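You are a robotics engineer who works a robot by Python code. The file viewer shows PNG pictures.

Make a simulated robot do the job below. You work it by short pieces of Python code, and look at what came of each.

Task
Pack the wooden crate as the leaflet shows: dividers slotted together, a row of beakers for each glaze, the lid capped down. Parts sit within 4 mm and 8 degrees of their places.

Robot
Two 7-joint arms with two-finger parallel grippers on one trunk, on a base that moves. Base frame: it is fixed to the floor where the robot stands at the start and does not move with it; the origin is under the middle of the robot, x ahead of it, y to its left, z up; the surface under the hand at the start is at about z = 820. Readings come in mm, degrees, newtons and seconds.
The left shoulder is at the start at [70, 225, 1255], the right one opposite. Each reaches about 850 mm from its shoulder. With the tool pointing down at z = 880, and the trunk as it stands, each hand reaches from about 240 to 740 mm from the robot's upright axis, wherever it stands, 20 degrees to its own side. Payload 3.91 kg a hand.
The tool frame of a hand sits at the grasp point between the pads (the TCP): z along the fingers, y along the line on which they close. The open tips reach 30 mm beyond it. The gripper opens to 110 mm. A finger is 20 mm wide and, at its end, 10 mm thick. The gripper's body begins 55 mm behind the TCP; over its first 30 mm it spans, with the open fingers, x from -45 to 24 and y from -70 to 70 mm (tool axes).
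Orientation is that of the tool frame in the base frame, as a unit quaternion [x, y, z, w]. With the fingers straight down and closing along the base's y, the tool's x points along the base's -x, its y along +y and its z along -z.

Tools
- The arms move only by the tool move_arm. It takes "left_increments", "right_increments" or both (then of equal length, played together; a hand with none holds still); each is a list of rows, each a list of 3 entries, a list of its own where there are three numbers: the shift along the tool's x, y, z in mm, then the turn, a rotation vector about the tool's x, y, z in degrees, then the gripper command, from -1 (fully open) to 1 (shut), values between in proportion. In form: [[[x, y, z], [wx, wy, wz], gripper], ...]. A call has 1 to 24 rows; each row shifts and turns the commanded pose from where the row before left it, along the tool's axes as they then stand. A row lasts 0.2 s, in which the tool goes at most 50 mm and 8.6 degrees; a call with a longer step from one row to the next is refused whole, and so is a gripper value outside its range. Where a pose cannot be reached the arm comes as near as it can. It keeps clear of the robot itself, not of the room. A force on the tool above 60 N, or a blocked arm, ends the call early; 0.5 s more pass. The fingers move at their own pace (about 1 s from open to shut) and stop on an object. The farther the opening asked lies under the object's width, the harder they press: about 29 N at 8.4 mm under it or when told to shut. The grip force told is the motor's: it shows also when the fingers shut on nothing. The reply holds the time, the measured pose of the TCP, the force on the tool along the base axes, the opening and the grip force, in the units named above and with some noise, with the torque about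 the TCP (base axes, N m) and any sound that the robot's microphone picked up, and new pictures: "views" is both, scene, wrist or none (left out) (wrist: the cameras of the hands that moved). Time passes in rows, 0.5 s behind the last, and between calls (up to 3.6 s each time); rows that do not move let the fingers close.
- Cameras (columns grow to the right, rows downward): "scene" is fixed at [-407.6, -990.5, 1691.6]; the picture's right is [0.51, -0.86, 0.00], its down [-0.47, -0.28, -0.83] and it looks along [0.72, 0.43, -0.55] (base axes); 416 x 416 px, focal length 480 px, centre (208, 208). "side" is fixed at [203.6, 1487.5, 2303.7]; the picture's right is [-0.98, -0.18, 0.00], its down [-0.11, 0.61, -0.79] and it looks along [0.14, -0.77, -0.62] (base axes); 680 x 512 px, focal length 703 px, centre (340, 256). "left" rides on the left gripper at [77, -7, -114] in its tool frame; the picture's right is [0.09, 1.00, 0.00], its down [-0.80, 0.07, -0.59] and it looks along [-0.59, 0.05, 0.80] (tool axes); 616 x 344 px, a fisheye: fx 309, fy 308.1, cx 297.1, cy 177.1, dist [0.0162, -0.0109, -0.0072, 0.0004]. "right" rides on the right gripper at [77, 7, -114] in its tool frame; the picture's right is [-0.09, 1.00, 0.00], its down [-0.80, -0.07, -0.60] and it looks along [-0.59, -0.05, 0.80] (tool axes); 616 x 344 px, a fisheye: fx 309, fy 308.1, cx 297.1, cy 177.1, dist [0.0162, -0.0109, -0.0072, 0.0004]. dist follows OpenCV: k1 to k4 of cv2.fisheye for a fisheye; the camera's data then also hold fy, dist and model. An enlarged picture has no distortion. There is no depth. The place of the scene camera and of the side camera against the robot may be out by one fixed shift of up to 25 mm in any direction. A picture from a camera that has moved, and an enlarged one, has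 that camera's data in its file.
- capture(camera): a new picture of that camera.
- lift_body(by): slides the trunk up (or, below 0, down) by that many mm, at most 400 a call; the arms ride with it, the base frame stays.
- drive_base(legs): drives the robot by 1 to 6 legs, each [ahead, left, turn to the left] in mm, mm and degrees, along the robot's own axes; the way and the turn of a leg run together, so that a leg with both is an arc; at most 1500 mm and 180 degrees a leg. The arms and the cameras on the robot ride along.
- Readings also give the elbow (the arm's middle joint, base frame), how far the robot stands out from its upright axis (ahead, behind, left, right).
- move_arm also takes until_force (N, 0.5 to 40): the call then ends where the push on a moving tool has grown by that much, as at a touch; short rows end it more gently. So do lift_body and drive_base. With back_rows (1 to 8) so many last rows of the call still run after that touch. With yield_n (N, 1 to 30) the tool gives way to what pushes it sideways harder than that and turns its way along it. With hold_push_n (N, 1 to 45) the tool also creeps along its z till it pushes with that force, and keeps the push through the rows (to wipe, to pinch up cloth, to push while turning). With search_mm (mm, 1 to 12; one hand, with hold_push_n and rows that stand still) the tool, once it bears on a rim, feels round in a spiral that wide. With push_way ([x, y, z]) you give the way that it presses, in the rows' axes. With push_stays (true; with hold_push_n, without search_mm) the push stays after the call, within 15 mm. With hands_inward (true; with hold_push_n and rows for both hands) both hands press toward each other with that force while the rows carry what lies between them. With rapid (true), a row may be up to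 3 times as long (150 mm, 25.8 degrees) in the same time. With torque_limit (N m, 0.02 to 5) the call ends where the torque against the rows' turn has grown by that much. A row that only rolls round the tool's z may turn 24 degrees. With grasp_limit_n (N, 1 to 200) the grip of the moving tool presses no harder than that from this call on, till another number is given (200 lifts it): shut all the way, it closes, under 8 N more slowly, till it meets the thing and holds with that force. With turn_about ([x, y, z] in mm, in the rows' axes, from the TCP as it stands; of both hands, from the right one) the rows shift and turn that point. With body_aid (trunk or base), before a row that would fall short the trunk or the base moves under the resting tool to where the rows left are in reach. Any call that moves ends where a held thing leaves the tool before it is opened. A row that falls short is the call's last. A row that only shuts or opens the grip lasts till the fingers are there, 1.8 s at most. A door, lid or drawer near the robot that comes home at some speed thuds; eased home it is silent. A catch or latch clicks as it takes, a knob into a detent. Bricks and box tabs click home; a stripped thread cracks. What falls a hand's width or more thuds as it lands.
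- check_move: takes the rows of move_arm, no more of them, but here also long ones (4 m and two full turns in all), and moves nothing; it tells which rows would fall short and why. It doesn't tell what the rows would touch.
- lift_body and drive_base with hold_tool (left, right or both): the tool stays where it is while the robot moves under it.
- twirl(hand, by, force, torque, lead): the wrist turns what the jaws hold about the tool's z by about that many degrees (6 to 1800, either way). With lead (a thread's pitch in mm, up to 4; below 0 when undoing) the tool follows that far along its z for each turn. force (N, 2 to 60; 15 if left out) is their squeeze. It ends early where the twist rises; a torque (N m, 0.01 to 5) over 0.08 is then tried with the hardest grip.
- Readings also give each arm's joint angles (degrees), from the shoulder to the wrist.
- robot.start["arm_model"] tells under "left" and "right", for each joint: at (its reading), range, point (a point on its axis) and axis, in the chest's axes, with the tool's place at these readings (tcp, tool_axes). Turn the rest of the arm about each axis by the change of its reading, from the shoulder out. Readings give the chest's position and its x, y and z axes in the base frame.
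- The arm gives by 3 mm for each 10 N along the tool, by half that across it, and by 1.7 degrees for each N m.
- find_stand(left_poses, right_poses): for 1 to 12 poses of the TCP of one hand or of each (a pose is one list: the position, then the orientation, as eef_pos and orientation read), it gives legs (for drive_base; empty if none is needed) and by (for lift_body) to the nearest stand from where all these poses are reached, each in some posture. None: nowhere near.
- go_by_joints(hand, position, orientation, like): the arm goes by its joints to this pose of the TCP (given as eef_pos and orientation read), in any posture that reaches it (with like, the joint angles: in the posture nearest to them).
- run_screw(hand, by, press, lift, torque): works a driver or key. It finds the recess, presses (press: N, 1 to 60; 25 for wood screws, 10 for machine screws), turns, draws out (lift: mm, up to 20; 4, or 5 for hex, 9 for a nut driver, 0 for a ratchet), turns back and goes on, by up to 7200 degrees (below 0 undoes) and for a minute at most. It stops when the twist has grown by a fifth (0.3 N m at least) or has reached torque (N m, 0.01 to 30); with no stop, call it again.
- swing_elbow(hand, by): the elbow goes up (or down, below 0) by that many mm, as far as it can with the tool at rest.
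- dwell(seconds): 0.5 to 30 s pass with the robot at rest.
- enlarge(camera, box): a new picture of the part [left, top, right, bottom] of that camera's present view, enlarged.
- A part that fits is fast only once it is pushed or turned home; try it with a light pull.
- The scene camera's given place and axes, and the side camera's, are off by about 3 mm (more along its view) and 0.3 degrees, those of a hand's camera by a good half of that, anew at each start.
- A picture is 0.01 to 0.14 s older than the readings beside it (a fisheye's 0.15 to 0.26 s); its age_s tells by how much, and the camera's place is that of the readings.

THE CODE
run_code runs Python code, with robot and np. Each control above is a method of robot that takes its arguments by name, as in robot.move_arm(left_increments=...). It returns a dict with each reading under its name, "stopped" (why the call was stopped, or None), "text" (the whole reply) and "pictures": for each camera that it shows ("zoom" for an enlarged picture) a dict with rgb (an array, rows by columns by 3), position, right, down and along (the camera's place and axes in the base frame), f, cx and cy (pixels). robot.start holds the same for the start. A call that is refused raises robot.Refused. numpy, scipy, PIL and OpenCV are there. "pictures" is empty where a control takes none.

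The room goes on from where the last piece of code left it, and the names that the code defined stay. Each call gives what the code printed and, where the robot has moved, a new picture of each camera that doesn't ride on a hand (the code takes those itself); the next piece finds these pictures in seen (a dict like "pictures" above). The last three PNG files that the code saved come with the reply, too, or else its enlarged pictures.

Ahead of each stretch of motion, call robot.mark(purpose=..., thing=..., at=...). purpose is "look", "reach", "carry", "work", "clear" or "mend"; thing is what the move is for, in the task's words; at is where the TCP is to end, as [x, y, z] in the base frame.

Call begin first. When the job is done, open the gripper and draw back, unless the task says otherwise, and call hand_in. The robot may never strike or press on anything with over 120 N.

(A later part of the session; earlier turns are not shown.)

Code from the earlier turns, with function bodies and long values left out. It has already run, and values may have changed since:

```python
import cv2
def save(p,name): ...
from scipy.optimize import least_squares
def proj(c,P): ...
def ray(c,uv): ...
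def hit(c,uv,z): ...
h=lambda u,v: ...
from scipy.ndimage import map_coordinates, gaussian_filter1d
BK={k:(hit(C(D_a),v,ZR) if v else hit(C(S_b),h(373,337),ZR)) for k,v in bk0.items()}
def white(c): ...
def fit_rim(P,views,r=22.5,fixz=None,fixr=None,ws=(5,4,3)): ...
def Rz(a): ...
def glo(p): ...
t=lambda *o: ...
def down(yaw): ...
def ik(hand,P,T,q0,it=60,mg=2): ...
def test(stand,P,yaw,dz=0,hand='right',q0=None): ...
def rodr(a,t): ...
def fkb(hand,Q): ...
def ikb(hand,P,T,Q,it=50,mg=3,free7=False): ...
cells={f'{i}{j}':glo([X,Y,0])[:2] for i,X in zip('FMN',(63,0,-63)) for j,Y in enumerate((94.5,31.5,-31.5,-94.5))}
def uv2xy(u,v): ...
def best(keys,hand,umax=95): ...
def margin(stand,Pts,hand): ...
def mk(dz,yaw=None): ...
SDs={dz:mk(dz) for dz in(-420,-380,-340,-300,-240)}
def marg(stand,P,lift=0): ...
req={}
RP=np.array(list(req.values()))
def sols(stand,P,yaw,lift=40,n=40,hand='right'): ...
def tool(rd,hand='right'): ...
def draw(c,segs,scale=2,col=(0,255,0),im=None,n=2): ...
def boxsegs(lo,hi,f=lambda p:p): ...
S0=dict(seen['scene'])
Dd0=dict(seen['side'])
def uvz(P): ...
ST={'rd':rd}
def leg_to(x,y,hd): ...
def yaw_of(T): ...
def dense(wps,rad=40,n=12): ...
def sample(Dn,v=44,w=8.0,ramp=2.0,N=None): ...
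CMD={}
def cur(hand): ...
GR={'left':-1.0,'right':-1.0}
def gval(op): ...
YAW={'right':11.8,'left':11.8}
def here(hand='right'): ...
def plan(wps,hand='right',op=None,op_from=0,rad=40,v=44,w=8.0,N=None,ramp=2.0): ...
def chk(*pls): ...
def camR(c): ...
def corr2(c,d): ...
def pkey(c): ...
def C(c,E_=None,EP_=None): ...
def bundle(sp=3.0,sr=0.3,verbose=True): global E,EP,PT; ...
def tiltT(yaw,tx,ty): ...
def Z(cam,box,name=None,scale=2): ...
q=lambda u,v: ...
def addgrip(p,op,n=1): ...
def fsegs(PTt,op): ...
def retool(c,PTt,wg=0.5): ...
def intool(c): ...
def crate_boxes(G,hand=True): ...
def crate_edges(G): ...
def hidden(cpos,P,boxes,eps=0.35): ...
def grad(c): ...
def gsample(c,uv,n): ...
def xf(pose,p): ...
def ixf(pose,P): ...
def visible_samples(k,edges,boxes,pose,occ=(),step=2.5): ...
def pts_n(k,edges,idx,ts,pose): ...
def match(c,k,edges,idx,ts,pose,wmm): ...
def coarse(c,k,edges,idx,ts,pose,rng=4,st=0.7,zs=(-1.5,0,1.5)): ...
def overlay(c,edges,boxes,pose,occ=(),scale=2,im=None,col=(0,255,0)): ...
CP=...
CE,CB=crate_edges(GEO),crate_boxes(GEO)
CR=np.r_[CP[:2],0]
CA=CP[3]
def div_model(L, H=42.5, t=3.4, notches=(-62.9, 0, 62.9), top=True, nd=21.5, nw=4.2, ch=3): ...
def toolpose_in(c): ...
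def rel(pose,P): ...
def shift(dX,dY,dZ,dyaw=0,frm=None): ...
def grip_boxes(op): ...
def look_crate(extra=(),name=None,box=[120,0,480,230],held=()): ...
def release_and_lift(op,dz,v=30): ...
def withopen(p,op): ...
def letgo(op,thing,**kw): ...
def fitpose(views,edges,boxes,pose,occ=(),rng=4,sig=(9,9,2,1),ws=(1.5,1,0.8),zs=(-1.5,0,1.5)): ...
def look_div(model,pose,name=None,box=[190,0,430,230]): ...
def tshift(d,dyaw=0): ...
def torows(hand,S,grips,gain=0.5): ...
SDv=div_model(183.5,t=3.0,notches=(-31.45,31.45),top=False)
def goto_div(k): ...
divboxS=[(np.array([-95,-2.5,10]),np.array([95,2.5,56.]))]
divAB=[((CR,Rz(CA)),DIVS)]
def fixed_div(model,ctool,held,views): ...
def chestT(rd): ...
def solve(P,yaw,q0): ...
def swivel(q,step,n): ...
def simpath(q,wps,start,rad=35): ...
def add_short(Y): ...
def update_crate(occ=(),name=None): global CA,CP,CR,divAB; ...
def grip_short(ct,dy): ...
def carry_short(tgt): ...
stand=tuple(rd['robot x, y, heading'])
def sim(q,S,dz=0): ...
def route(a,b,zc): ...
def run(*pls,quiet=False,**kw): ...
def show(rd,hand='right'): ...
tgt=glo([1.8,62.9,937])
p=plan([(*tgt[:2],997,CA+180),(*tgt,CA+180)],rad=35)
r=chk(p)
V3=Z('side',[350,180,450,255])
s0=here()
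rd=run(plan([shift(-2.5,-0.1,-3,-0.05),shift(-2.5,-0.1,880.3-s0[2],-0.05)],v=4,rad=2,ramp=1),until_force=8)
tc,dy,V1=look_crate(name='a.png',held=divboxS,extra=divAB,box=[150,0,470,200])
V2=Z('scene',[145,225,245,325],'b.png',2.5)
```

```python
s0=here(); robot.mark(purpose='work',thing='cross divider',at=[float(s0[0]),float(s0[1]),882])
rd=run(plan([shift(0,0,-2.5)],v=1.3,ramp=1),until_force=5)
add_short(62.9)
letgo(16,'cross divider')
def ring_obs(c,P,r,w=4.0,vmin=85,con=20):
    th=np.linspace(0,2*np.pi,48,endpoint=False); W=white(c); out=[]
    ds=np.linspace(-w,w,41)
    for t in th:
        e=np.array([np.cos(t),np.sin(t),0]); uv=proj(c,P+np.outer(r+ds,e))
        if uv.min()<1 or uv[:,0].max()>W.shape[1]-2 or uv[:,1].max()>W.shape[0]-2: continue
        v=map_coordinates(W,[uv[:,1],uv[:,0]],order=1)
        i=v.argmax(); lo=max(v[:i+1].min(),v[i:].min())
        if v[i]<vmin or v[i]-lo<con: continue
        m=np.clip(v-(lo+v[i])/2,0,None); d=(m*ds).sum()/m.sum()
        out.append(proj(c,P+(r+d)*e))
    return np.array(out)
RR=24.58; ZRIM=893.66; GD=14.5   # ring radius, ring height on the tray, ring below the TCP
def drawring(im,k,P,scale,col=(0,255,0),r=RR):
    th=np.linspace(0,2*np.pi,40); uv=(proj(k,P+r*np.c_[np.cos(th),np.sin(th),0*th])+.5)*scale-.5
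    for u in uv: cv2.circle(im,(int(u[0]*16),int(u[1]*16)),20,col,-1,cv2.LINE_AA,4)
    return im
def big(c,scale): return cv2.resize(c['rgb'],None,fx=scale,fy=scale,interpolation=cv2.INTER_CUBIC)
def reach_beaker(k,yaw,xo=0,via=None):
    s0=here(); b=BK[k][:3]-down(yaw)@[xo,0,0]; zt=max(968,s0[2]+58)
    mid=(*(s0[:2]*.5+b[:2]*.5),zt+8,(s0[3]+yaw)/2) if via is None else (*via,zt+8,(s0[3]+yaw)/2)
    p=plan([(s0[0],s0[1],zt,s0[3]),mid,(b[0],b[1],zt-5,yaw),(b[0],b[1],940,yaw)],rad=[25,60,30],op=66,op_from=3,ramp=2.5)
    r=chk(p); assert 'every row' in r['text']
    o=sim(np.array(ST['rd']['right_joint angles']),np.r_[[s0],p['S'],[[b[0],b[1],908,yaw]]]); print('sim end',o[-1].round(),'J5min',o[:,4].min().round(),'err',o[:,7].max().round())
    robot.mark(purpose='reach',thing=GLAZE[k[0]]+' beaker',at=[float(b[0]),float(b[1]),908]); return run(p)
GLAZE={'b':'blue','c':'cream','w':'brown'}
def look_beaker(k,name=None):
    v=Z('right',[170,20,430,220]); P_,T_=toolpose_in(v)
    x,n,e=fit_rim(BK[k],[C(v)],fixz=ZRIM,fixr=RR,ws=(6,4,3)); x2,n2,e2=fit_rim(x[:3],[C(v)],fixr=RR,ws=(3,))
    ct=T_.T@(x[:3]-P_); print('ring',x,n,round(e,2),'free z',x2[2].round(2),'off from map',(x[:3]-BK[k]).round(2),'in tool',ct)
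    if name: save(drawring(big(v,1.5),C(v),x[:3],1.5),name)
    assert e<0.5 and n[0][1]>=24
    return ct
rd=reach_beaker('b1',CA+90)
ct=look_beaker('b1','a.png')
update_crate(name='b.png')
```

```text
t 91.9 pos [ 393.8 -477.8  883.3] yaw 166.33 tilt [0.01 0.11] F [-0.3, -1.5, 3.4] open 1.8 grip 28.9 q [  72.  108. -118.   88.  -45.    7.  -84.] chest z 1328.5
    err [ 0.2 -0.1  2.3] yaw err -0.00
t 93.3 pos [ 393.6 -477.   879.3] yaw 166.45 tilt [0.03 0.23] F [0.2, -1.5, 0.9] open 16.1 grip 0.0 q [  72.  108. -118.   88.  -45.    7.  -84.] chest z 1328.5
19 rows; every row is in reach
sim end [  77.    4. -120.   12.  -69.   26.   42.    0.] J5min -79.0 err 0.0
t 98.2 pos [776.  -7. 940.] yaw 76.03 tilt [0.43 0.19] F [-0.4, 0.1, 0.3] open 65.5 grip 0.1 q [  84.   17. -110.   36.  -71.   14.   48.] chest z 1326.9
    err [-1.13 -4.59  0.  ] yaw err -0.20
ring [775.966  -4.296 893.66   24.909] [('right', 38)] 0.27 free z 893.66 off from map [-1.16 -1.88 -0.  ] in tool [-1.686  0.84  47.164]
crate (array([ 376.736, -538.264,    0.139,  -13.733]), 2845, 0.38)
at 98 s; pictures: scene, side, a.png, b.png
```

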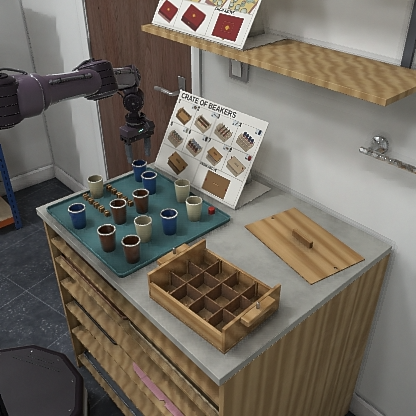

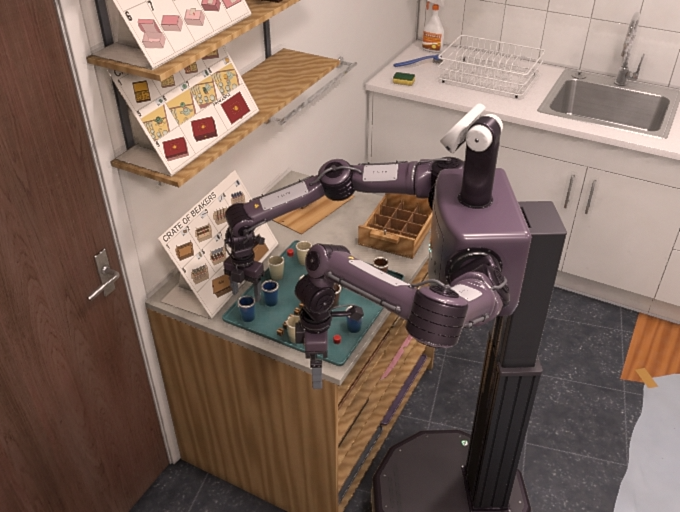

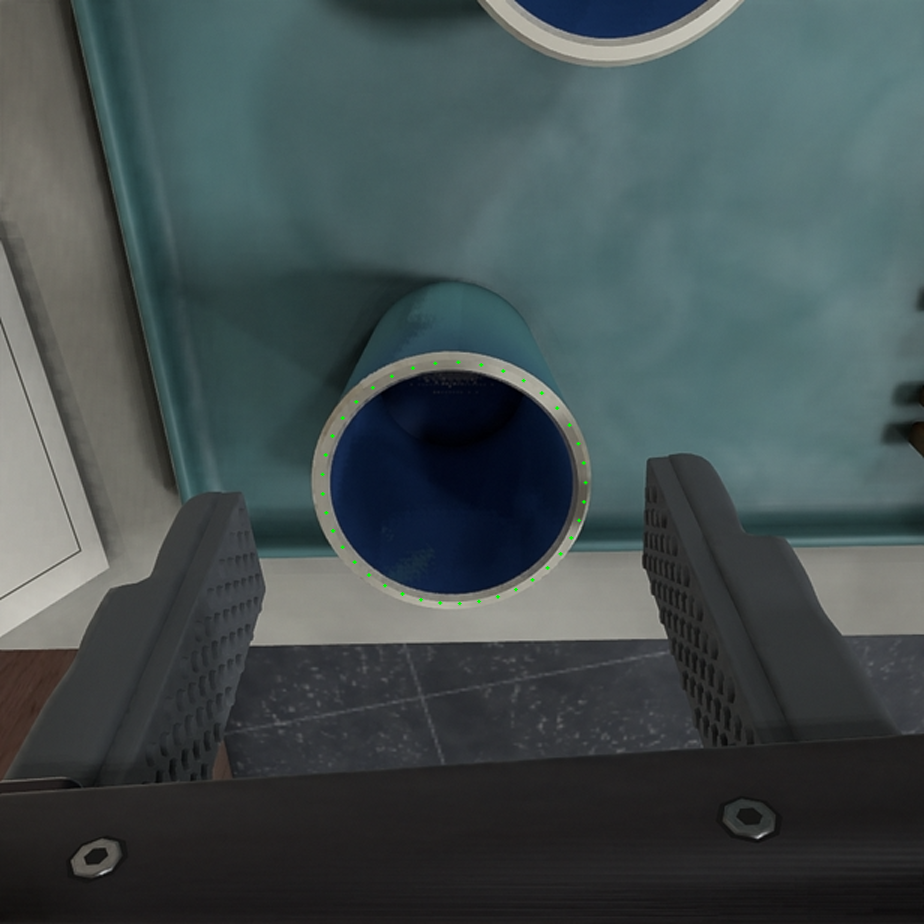

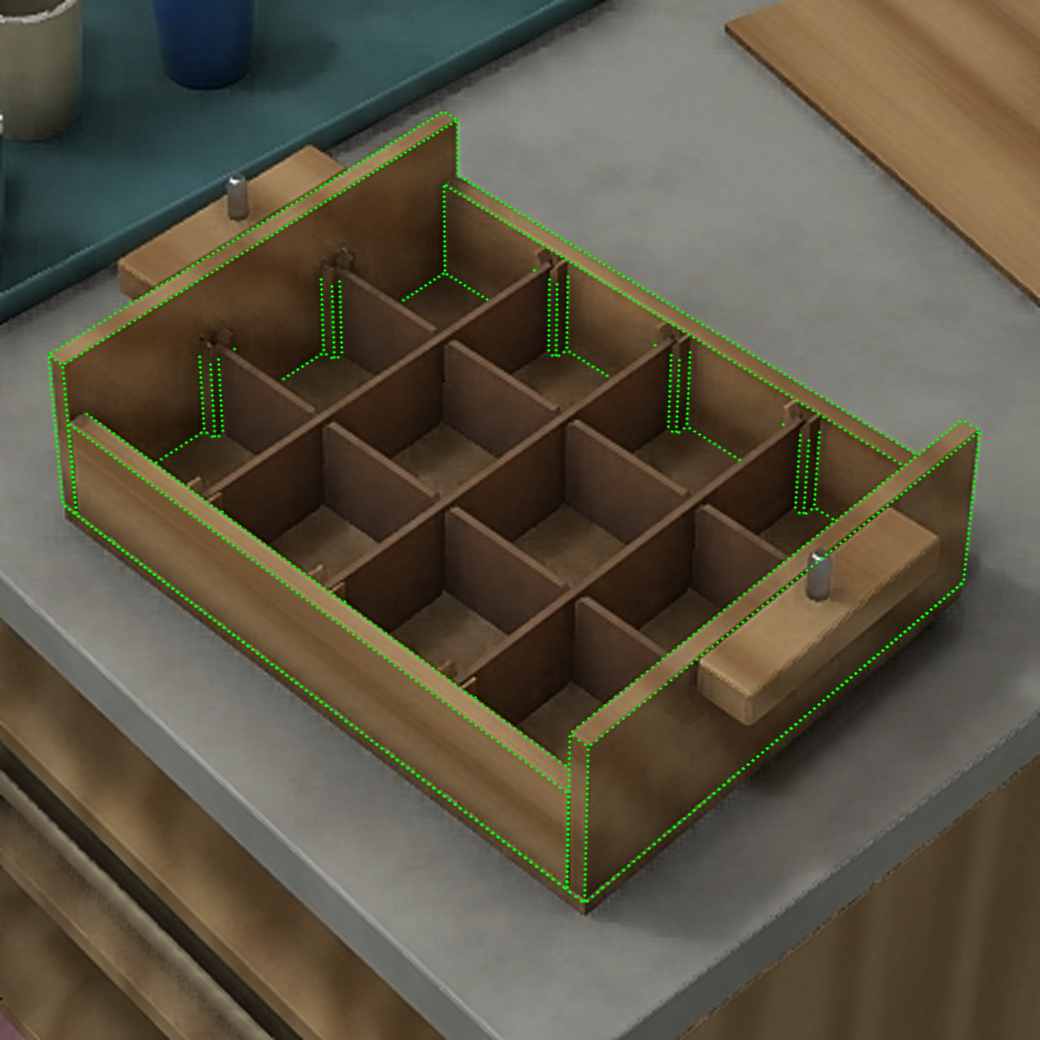

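```python
def fit_ring(P,views,sz=1.0,sr=0.15,ws=(5,4,3),r0=None):
    r0=RR if r0 is None else r0
    x=np.r_[P,r0]; z0=P[2]
    for w in ws:
        obs=[(c,ring_obs(c,x[:3],x[3],w)) for c in views]; obs=[(c,o) for c,o in obs if len(o)>=10]
        if not obs: return x,[],9
        dirs=[(np.asarray(c['position']),np.array([ray(c,u) for u in o])) for c,o in obs]
        def f(x):
            o=[]
            for p,d in dirs:
                q=p+d*((x[2]-p[2])/d[:,2])[:,None]; o.append(np.hypot(q[:,0]-x[0],q[:,1]-x[1])-x[3])
            o=np.concatenate(o); return np.r_[np.sign(o)*np.sqrt(np.log1p((o/0.5)**2)),(x[2]-z0)/sz,(x[3]-r0)/sr]
        s=least_squares(f,x); x=s.x
    return x,[(c.get('cam'),len(o)) for c,o in obs],float(np.median(np.abs(s.fun))*0.5)
def look_beaker(k,name=None):
    v=Z('right',[170,20,430,220]); P_,T_=toolpose_in(v)
    x,n,e=fit_ring(BK[k],[C(v)],ws=(6,4,3))
    ct=T_.T@(x[:3]-P_); print('ring',x,n,round(e,2),'off from map',(x[:3]-BK[k]).round(2),'in tool',ct)
    if name: save(drawring(big(v,1.5),C(v),x[:3],1.5),name)
    assert e<0.5 and n[0][1]>=24
    return ct
def cellxy(cell): return np.array([{'F':62.9,'M':0,'N':-62.9}[cell[0]],(94.35,31.45,-31.45,-94.35)[int(cell[1])]])
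def grip_beaker(ct,xo=0):
    d=ct-[xo,0,GD]
    p=addgrip(plan([tshift([d[0],d[1],d[2]*.4]),tshift(d)],v=15,rad=8),0); chk(p)
    rd=run(p,grasp_limit_n=18); assert 46<rd['right_opening']<55; return rd
def carry_beaker(k,cell,yaw,xo=0,via=None,zc=1003):
    s0=here(); b=glo([*cellxy(cell),0])-down(yaw)@[xo,0,0]
    mid=(*(s0[:2]*.5+b[:2]*.5),zc+4,(s0[3]+yaw)/2) if via is None else (*via,zc+4,(s0[3]+yaw)/2)
    p=plan([(s0[0],s0[1],zc,s0[3]),mid,(b[0],b[1],zc,yaw),(b[0],b[1],950,yaw)],rad=[22,60,20],v=40,ramp=3)
    r=chk(p); assert 'every row' in r['text']
    # room between the beaker and the left pin on the way
    Sd=dense([s0]+[list(x) for x in p['S']],0.1,6); pin=glo([0,141.8,0]); low=Sd[:,2]-GD-71<926
    dmin=np.linalg.norm(Sd[low,:2]-pin[:2],axis=1).min()
    o=sim(np.array(ST['rd']['right_joint angles']),np.r_[[s0],p['S'],[[b[0],b[1],911,yaw]]]); print('pin dist %.0f'%dmin,'sim end',o[-1].round(),'J5min',o[:,4].min().round(),'err',o[:,7].max().round())
    assert dmin>34
    robot.mark(purpose='carry',thing=GLAZE[k[0]]+' beaker',at=[float(b[0]),float(b[1]),911]); return run(p)
PLACED={}
def beaker_occ(): return [((CR,Rz(CA)),[(np.r_[v-25,827],np.r_[v+25,898]) for v in PLACED.values()])]
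DE=[(np.array([x+s,-118,869.3]),np.array([x+s,118,869.3])) for x in(31.45,-31.45) for s in(-1.5,1.5)]+[(np.array([-87,y+s,869.3]),np.array([87,y+s,869.3])) for y in(62.9,0,-62.9) for s in(-1.5,1.5)]
DB=[(np.array([x-1.5,-123,827]),np.array([x+1.5,123,869.3])) for x in(31.45,-31.45)]+[(np.array([-92,y-1.5,827]),np.array([92,y+1.5,869.3])) for y in(62.9,0,-62.9)]
def boxaround(cam,P,half):
    u=proj(C(S0 if cam=='scene' else Dd0),P); return [int(u[0]-half),int(u[1]-half),int(u[0]+half),int(u[1]+half)]
def look_cell(cell,xo=0,names=('a.png','b.png')):
    v=Z('right',[150,0,470,200]); P_,T_=toolpose_in(v); op=ST['rd']['right_opening']
    x,n,e=fit_ring(P_+T_@[xo,0,GD],[C(v)],ws=(5,4,3)); ct=T_.T@(x[:3]-P_)
    oc=[((P_,T_),grip_boxes(op)+[(ct+[-27,-27,-2],ct+[27,27,73])])]+beaker_occ()
    r_=fitpose([v],CE+DE,CB+DB,CP,oc,sig=(2,2,1,.15),rng=3); bh=rel(r_[0],x[:3])
    print('in hand',ct.round(2),'r %.2f'%x[3],n,round(e,2),'crate',r_)
    a=Z('scene',boxaround('scene',x[:3],36)); b=Z('side',boxaround('side',x[:3],42))
    xf_,nf,ef=fit_ring(x[:3],[C(a),C(b)],ws=(5,4,3),sz=0.5); bf=rel(CP,xf_[:3])
    print('off cell: hand',(bh[:2]-cellxy(cell)).round(2),'z %.1f'%bh[2],'| fixed',(bf[:2]-cellxy(cell)).round(2),'z %.1f'%bf[2],nf,round(ef,2))
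    if names:
        im=drawring(overlay(v,CE+DE,CB+DB,r_[0],oc,1.5),C(v),x[:3],1.5,(255,0,255)); save(im,names[0])
        save(np.hstack([cv2.resize(drawring(big(a,1.5),C(a),xf_[:3],1.5),(624,624)),cv2.resize(drawring(big(b,1.2),C(b),xf_[:3],1.2),None,fx=624/(b['rgb'].shape[0]*1.2),fy=624/(b['rgb'].shape[0]*1.2))[:624]]) if False else drawring(big(a,2),C(a),xf_[:3],2),names[1])
    return bh-np.r_[cellxy(cell),0],bf-np.r_[cellxy(cell),0]
ct=look_beaker('b1')
rd=grip_beaker(ct)
rd=carry_beaker('b1','F0',CA+90)
oh,of=look_cell('F0')
```

```text
ring [775.847  -4.773 894.559  24.703] [('right', 37)] 0.24 off from map [-1.28 -2.36  0.89] in tool [-1.199  0.834 46.263]
6 rows; every row is in reach
t 101.2 pos [776.6  -5.2 909.6] yaw 76.03 tilt [ 0.16 -0.02] F [0.6, 0.4, 0.5] open 50.8 grip 16.2 q [  80.   13. -113.   27.  -69.   17.   46.] chest z 1326.9
    err [1.12 0.44 1.36] yaw err -0.00
21 rows; every row is in reach
pin dist 76 sim end [  92.  104. -122.   83.  -60.    3.    5.    0.] J5min -80.0 err 0.0
t 106.6 pos [ 462.4 -459.5  952.4] yaw 75.94 tilt [-0.09 -0.07] F [0.4, 0.0, -1.1] open 50.8 grip 16.7 q [ 71. 107. -98.  90. -63.   6.  10.] chest z 1325.0
    err [2.16 2.04 2.4 ] yaw err -0.33
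in hand [-0.45  0.38 14.86] r 24.53 [('right', 40)] 0.16 crate (array([ 378.148, -539.102,    0.025,  -13.836]), 688, 0.35)
off cell: hand [-0.2   3.47] z 937.5 | fixed [0.71 4.59] z 936.8 [('scene', 31), ('side', 40)] 0.28
at 107 s; pictures: scene, side, a.png, b.png
```

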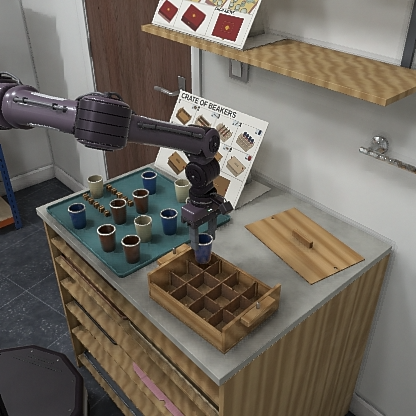

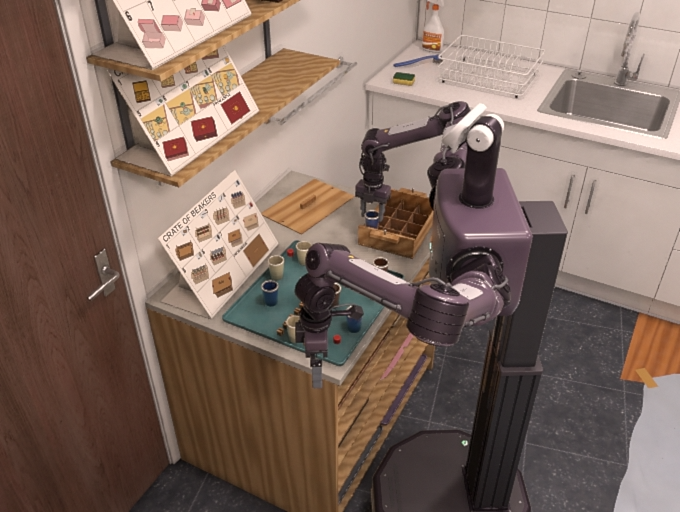

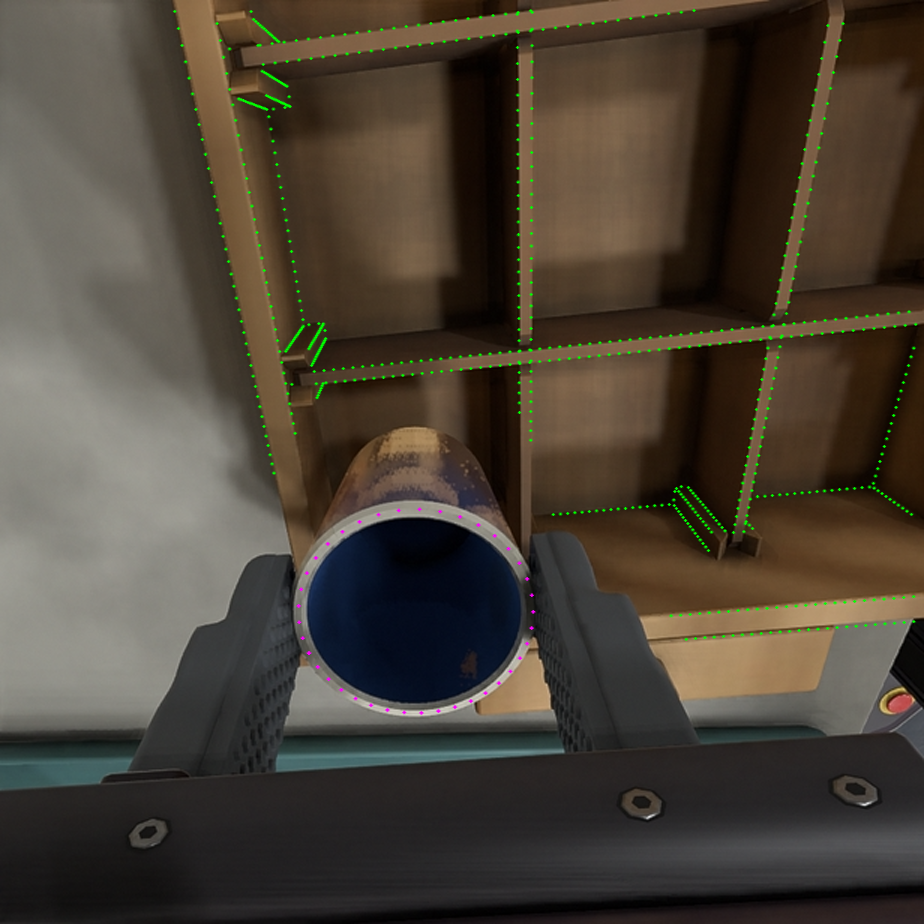

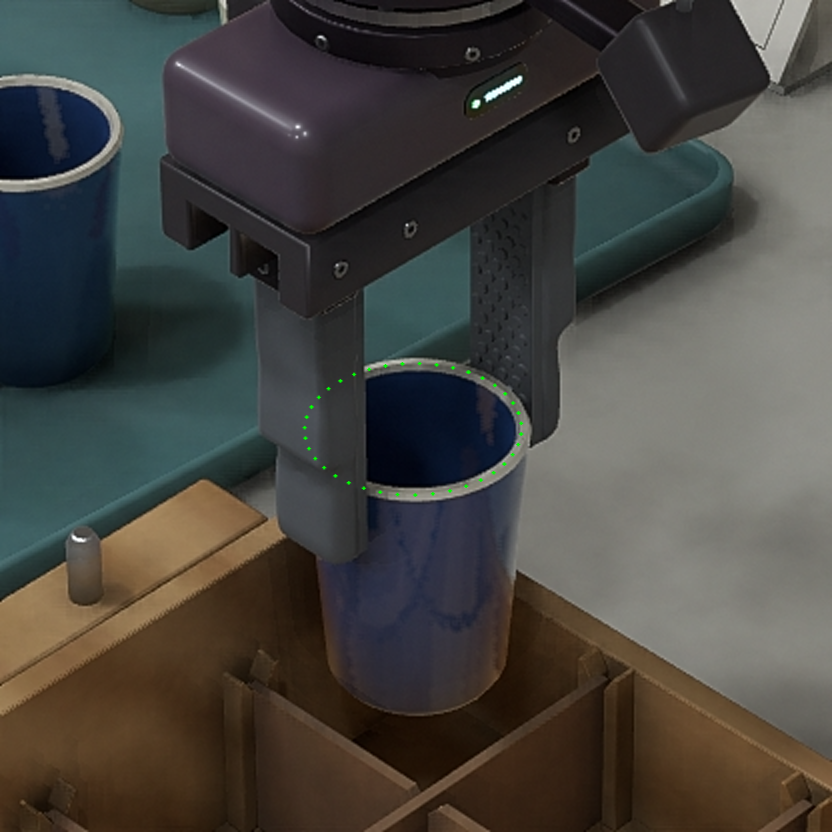

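```python
ZSET=896.7
def set_beaker(oh,of,bias=(0,0)):
    o=(oh+of)/2; d=-o[:2]+bias; dz=ZSET-o[2]-3.0
    rd=run(plan([shift(d[0],d[1],-8),shift(d[0],d[1],dz)],v=5,rad=6,ramp=1),until_force=3); return rd
rd=set_beaker(oh,of)
oh,of=look_cell('F0')
```

```text
t 109.2 pos [ 459.3 -462.8  911.3] yaw 75.94 tilt [-0.18 -0.14] F [-0.2, -0.6, 1.0] open 50.8 grip 16.3 q [  68.  103. -104.   86.  -55.    7.   10.] chest z 1325.0
   > stopped in row 10 (right hand): the force on the tool changed by as much as was asked; the commanded pose now lies on the row's line, as far along as the tool got
    err [-1.9   0.56  2.35] yaw err 0.00
in hand [-0.58  0.39 15.1 ] r 24.50 [('right', 44)] 0.12 crate (array([ 376.768, -538.499,    0.977,  -13.853]), 551, 0.39)
off cell: hand [-1.26 -0.54] z 896.2 | fixed [-1.38 -0.45] z 896.4 [('scene', 29), ('side', 40)] 0.26
at 109 s; pictures: scene, side, a.png, b.png
```

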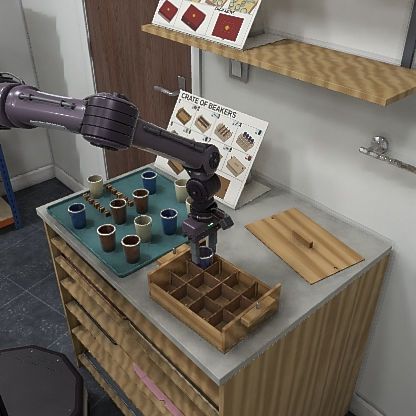

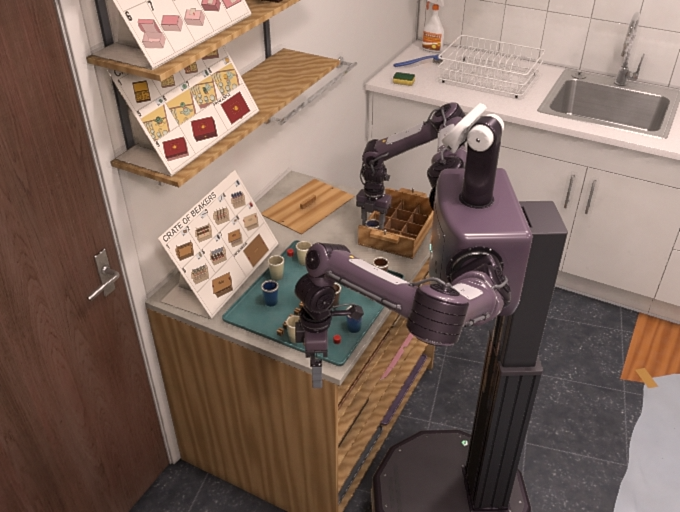

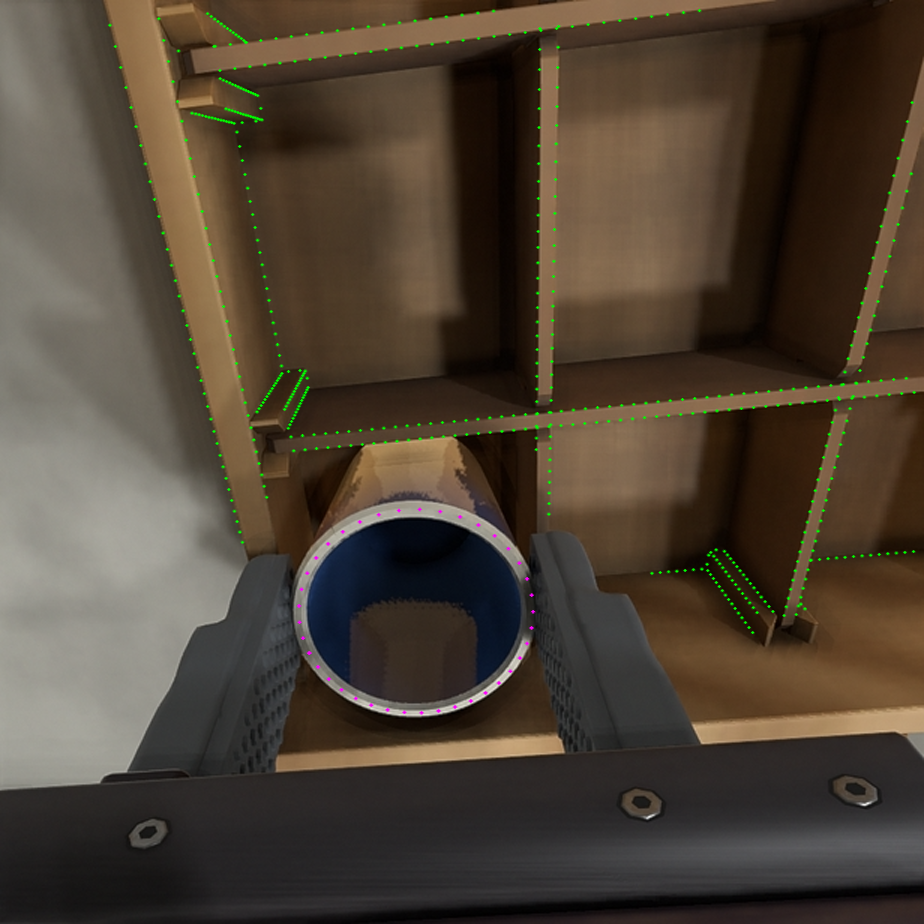

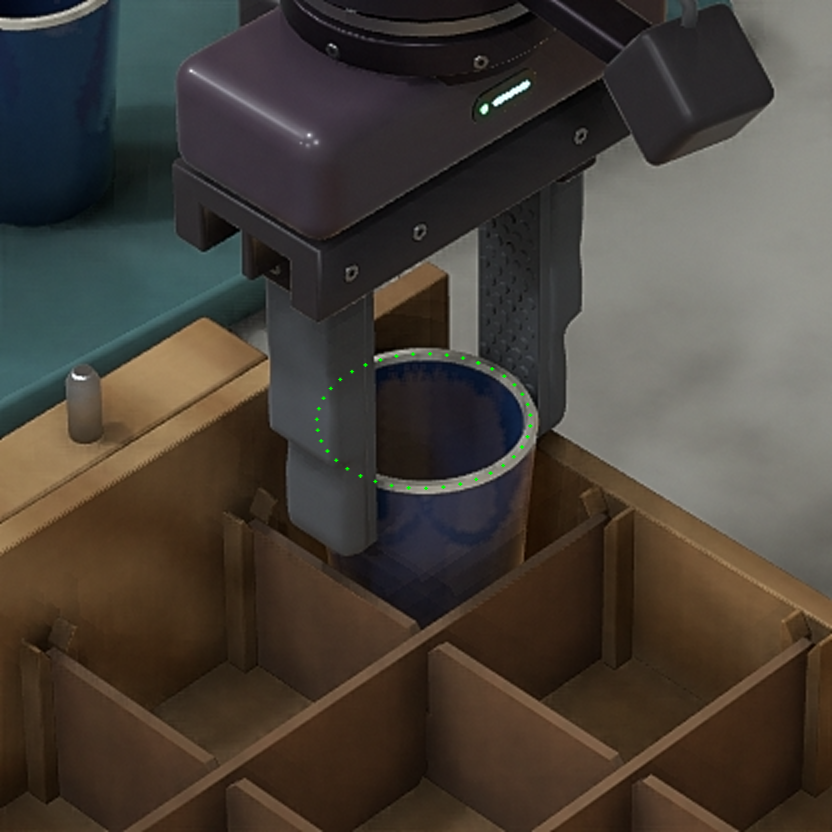

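```python
def check_placed(name=None):
    a=Z('scene',[150,225,280,345]); b=Z('side',[350,180,445,255]); out={}; im=big(a,2.5)
    for cell in PLACED:
        x,n,e=fit_ring(glo([*PLACED[cell],ZSET]),[C(a),C(b)],sz=0.3,ws=(4,3,3)); p=rel(CP,x[:3]); out[cell]=(p[:2]-cellxy(cell)).round(1).tolist()+[round(p[2],1),sum(v for k,v in n)]
        drawring(im,C(a),x[:3],2.5)
    if name: save(im,name)
    print(out); return out
PLACED['F0']=cellxy('F0')+(oh+of)[:2]/2
letgo(60,'blue beaker')
rd=reach_beaker('b2',CA+90)
update_crate(occ=beaker_occ()); check_placed()
ct=look_beaker('b2','c.png')
rd=grip_beaker(ct)
rd=carry_beaker('b2','F1',CA+90)
oh,of=look_cell('F1')
```

```text
t 109.9 pos [ 459.3 -462.9  911.2] yaw 76.51 tilt [-0.16  0.02] F [0.0, -0.1, 0.6] open 60.2 grip 0.0 q [  68.  103. -104.   86.  -55.    7.   10.] chest z 1325.0
15 rows; every row is in reach
sim end [ 74.  37. -92.  55. -73.  -4.  43.   0.] J5min -80.0 err 0.0
t 114.1 pos [726.3 -84.9 941.8] yaw 75.94 tilt [-0.18 -0.14] F [-0.3, 0.1, -0.1] open 66.1 grip 0.0 q [  85.   39. -106.   64.  -71.    5.   51.] chest z 1323.3
    err [ 0.41 -1.78  1.8 ] yaw err -0.33
crate (array([ 376.822, -538.15 ,    0.029,  -13.753]), 2788, 0.37)
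{'F0': [-1.1, 0.3, np.float64(896.7), 96]}
ring [726.092 -86.329 894.629  24.714] [('right', 44)] 0.14 off from map [ 0.21 -3.21  0.96] in tool [ 1.941  0.676 47.099]
6 rows; every row is in reach
t 116.7 pos [726.  -85.5 907.2] yaw 76.03 tilt [-0.05  0.25] F [1.2, -0.4, -0.7] open 50.7 grip 16.7 q [  82.   38. -107.   61.  -67.    5.   50.] chest z 1323.3
    err [ 0.83  1.12 -2.  ] yaw err 0.09
20 rows; every row is in reach
pin dist 95 sim end [  93.  103. -124.   71.  -60.    9.   -4.    0.] J5min -81.0 err 0.0
t 121.2 pos [ 446.5 -522.8  950.4] yaw 76.51 tilt [ 0.14 -0.18] F [1.0, -0.1, 0.3] open 50.7 grip 17.0 q [  68.  106. -100.   77.  -61.   12.   -1.] chest z 1327.6
    err [ 1.1  -0.24  0.4 ] yaw err 0.27
in hand [-2.13  0.38 14.59] r 24.56 [('right', 41)] 0.14 crate (array([ 375.897, -539.22 ,   -0.899,  -13.766]), 785, 0.34)
off cell: hand [1.79 2.85] z 937.4 | fixed [0.42 3.22] z 936.1 [('scene', 25), ('side', 41)] 0.32
at 121 s; pictures: scene, side, c.png, a.png, b.png
```

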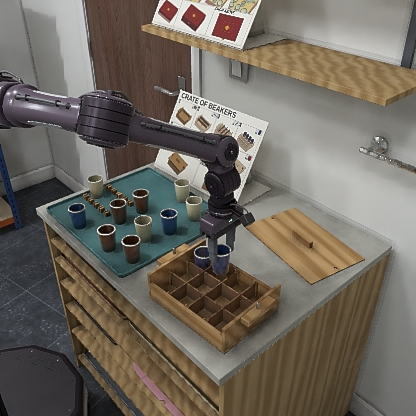

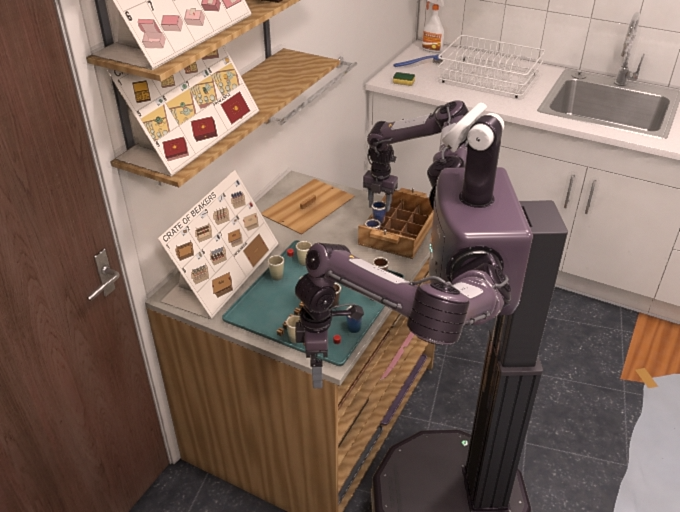

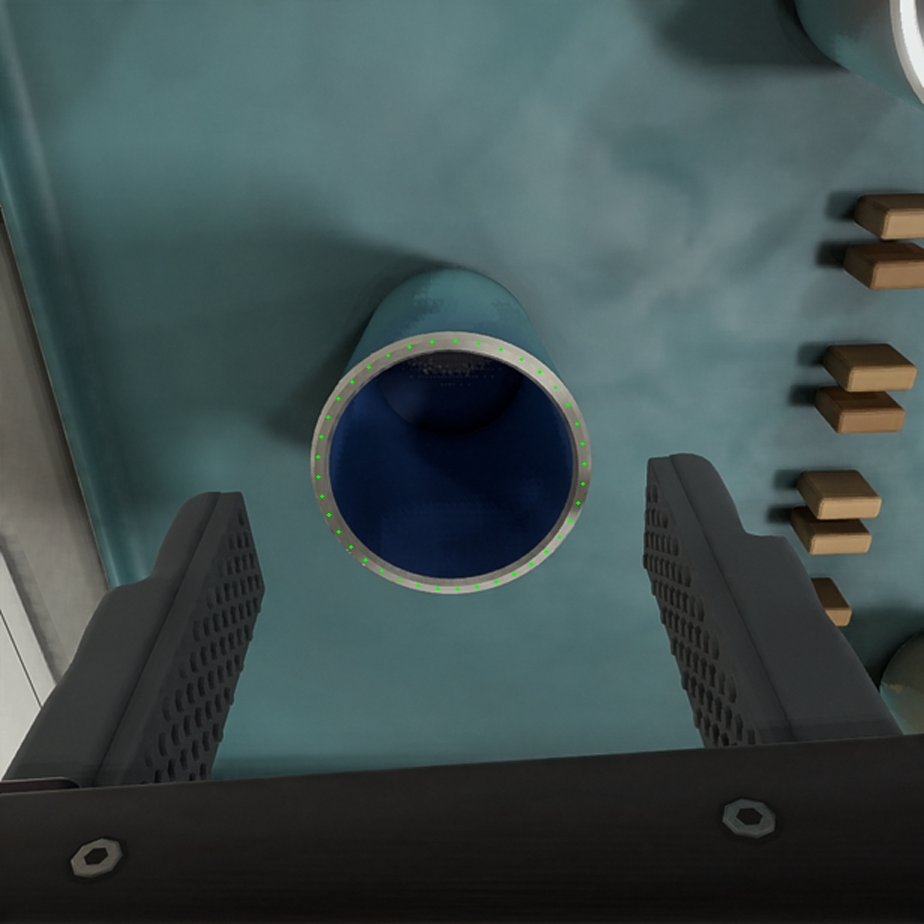

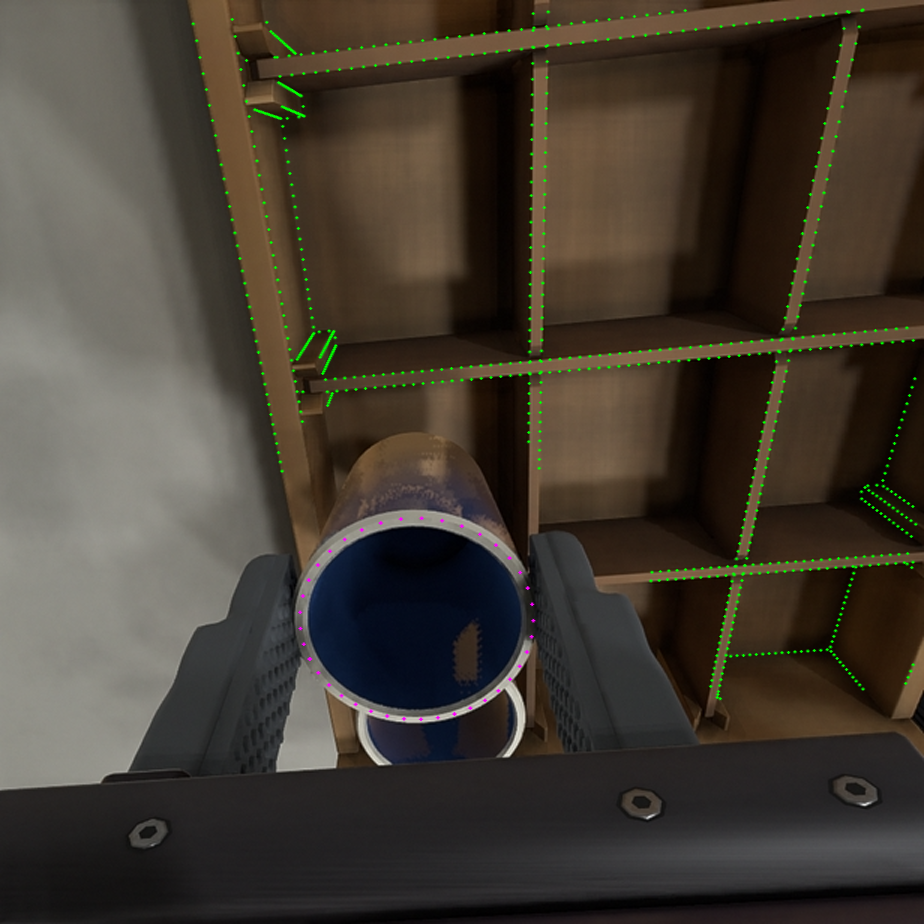

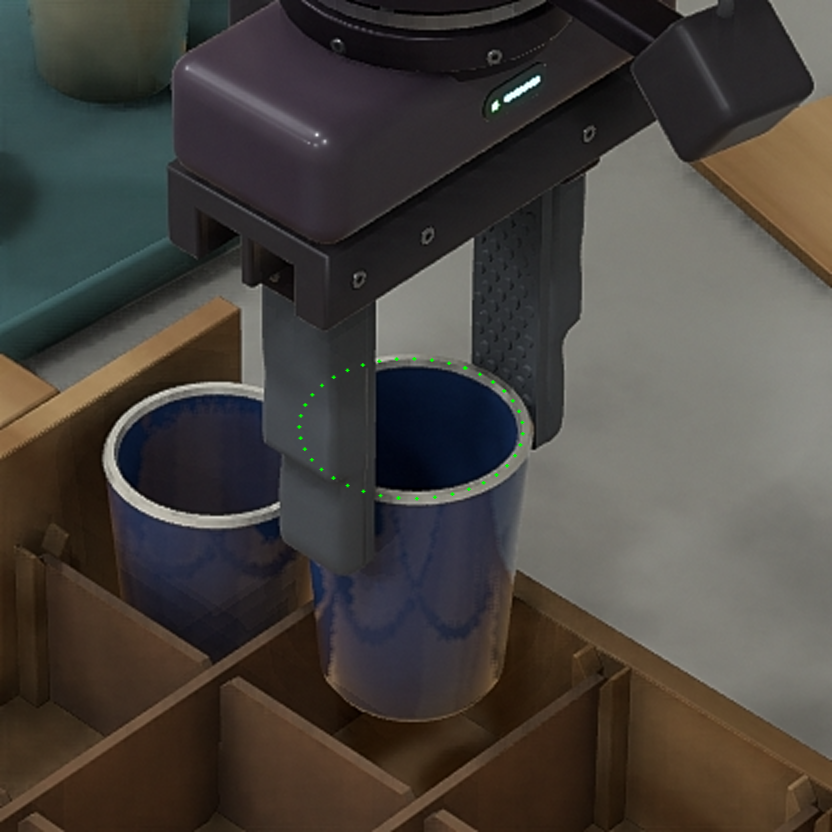

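```python
def set_beaker(oh,of,bias=(0,0)):
    o=.65*oh+.35*of; d=-o[:2]+bias; dz=ZSET-o[2]-3.0
    assert np.linalg.norm(oh-of)<3.5 and np.abs(o[:2]).max()<7
    rd=run(plan([shift(d[0],d[1],-8),shift(d[0],d[1],dz)],v=5,rad=6,ramp=1),until_force=3); return rd
def finish(cell,k,op,xo=0,names=None):
    oh,of=look_cell(cell,xo,names=names); o=(oh+of)/2
    assert np.linalg.norm(o[:2])<2.3 and abs(o[2]-ZSET)<1.6, o
    PLACED[cell]=cellxy(cell)+o[:2]; letgo(op,GLAZE[k[0]]+' beaker')
HB_=np.array([0,-2.0])
def carry_beaker(k,cell,yaw,xo=0,via=None,zc=1003,hb=None):
    s0=here(); b=glo([*(cellxy(cell)+(HB_ if hb is None else hb)),0])-down(yaw)@[xo,0,0]
    mid=(*(s0[:2]*.5+b[:2]*.5),zc+4,(s0[3]+yaw)/2) if via is None else (*via,zc+4,(s0[3]+yaw)/2)
    p=plan([(s0[0],s0[1],zc,s0[3]),mid,(b[0],b[1],zc,yaw),(b[0],b[1],950,yaw)],rad=[22,60,20],v=40,ramp=3)
    r=chk(p); assert 'every row' in r['text']
    Sd=dense([s0]+[list(x) for x in p['S']],0.1,6); pin=glo([0,141.8,0]); low=Sd[:,2]-GD-71<928
    dmin=np.linalg.norm(Sd[low,:2]-pin[:2],axis=1).min()
    o=sim(np.array(ST['rd']['right_joint angles']),np.r_[[s0],p['S'],[[b[0],b[1],911,yaw]]]); print('pin dist %.0f'%dmin,'sim end',o[-1].round(),'J5min',o[:,4].min().round(),'err',o[:,7].max().round())
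    assert dmin>34
    robot.mark(purpose='carry',thing=GLAZE[k[0]]+' beaker',at=[float(b[0]),float(b[1]),911]); return run(p)
rd=set_beaker(oh,of,(0.6,0)); finish('F1','b2',60)
rd=reach_beaker('b3',CA+90)
update_crate(occ=beaker_occ()); check_placed()
ct=look_beaker('b3','c.png')
rd=grip_beaker(ct)
rd=carry_beaker('b3','F2',CA+90,via=(500,-310))
oh,of=look_cell('F2')
```

```text
t 123.8 pos [ 443.5 -526.7  911.7] yaw 76.51 tilt [-0.02 -0.16] F [-0.4, -0.6, 0.9] open 50.7 grip 16.5 q [  66.  101. -106.   73.  -52.   15.    2.] chest z 1327.6
   > stopped in row 10 (right hand): the force on the tool changed by as much as was asked; the commanded pose now lies on the row's line, as far along as the tool got
    err [-1.6  -1.18  4.52] yaw err 0.00
in hand [-2.26  0.35 14.73] r 24.55 [('right', 43)] 0.16 crate (array([ 376.74 , -538.563,    0.694,  -13.703]), 584, 0.41)
off cell: hand [ 0.02 -1.37] z 896.7 | fixed [-0.47 -1.38] z 896.3 [('scene', 26), ('side', 38)] 0.23
t 125.0 pos [ 445.6 -527.2  912.2] yaw 76.51 tilt [-0.02 -0.16] F [0.2, 0.7, 0.1] open 59.5 grip 0.0 q [  66.  101. -106.   73.  -52.   15.    2.] chest z 1327.6
16 rows; every row is in reach
sim end [ 67.  54. -99. 121. -73. -25.  89.   0.] J5min -80.0 err 0.0
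t 128.7 pos [451.6 -10.9 939.9] yaw 76.19 tilt [-0.07  0.09] F [0.2, -0.2, -0.2] open 65.8 grip 0.0 q [  80.   54. -107.  126.  -72.  -19.   96.] chest z 1328.9
    err [ 0.54  2.53 -0.1 ] yaw err -0.06
crate (array([ 376.901, -538.105,   -0.037,  -13.754]), 2429, 0.38)
{'F0': [-1.2, 0.1, np.float64(896.7), 96], 'F1': [-0.2, -0.9, np.float64(896.6), 96]}
ring [450.918 -15.054 893.433  24.542] [('right', 48)] 0.09 off from map [-0.14 -1.63 -0.23] in tool [ 3.909  0.317 47.255]
6 rows; every row is in reach
t 131.6 pos [450.5 -15.1 907.6] yaw 76.03 tilt [0.04 0.32] F [-0.9, 0.1, -0.2] open 50.5 grip 15.9 q [  76.   54. -109.  123.  -67.  -23.   91.] chest z 1327.5
    err [ 0.14 -0.48  0.46] yaw err -0.16
21 rows; every row is in reach
pin dist 64 sim end [  81.   95. -125.   55.  -53.   24.   -7.    0.] J5min -80.0 err 0.0
t 137.0 pos [ 431.9 -585.   949.9] yaw 76.03 tilt [-0.18 -0.14] F [-0.3, -0.2, -1.0] open 50.5 grip 16.7 q [ 59. 101. -97.  61. -58.  22.  -8.] chest z 1326.4
    err [ 1.86  0.55 -0.1 ] yaw err -0.21
in hand [ 0.16  0.38 14.31] r 24.59 [('right', 42)] 0.16 crate (array([ 377.163, -539.319,    0.542,  -13.876]), 816, 0.46)
off cell: hand [ 0.72 -0.32] z 935.1 | fixed [ 0.11 -0.52] z 935.1 [('scene', 25), ('side', 35)] 0.26
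at 137 s; pictures: scene, side, c.png, a.png, b.png
```

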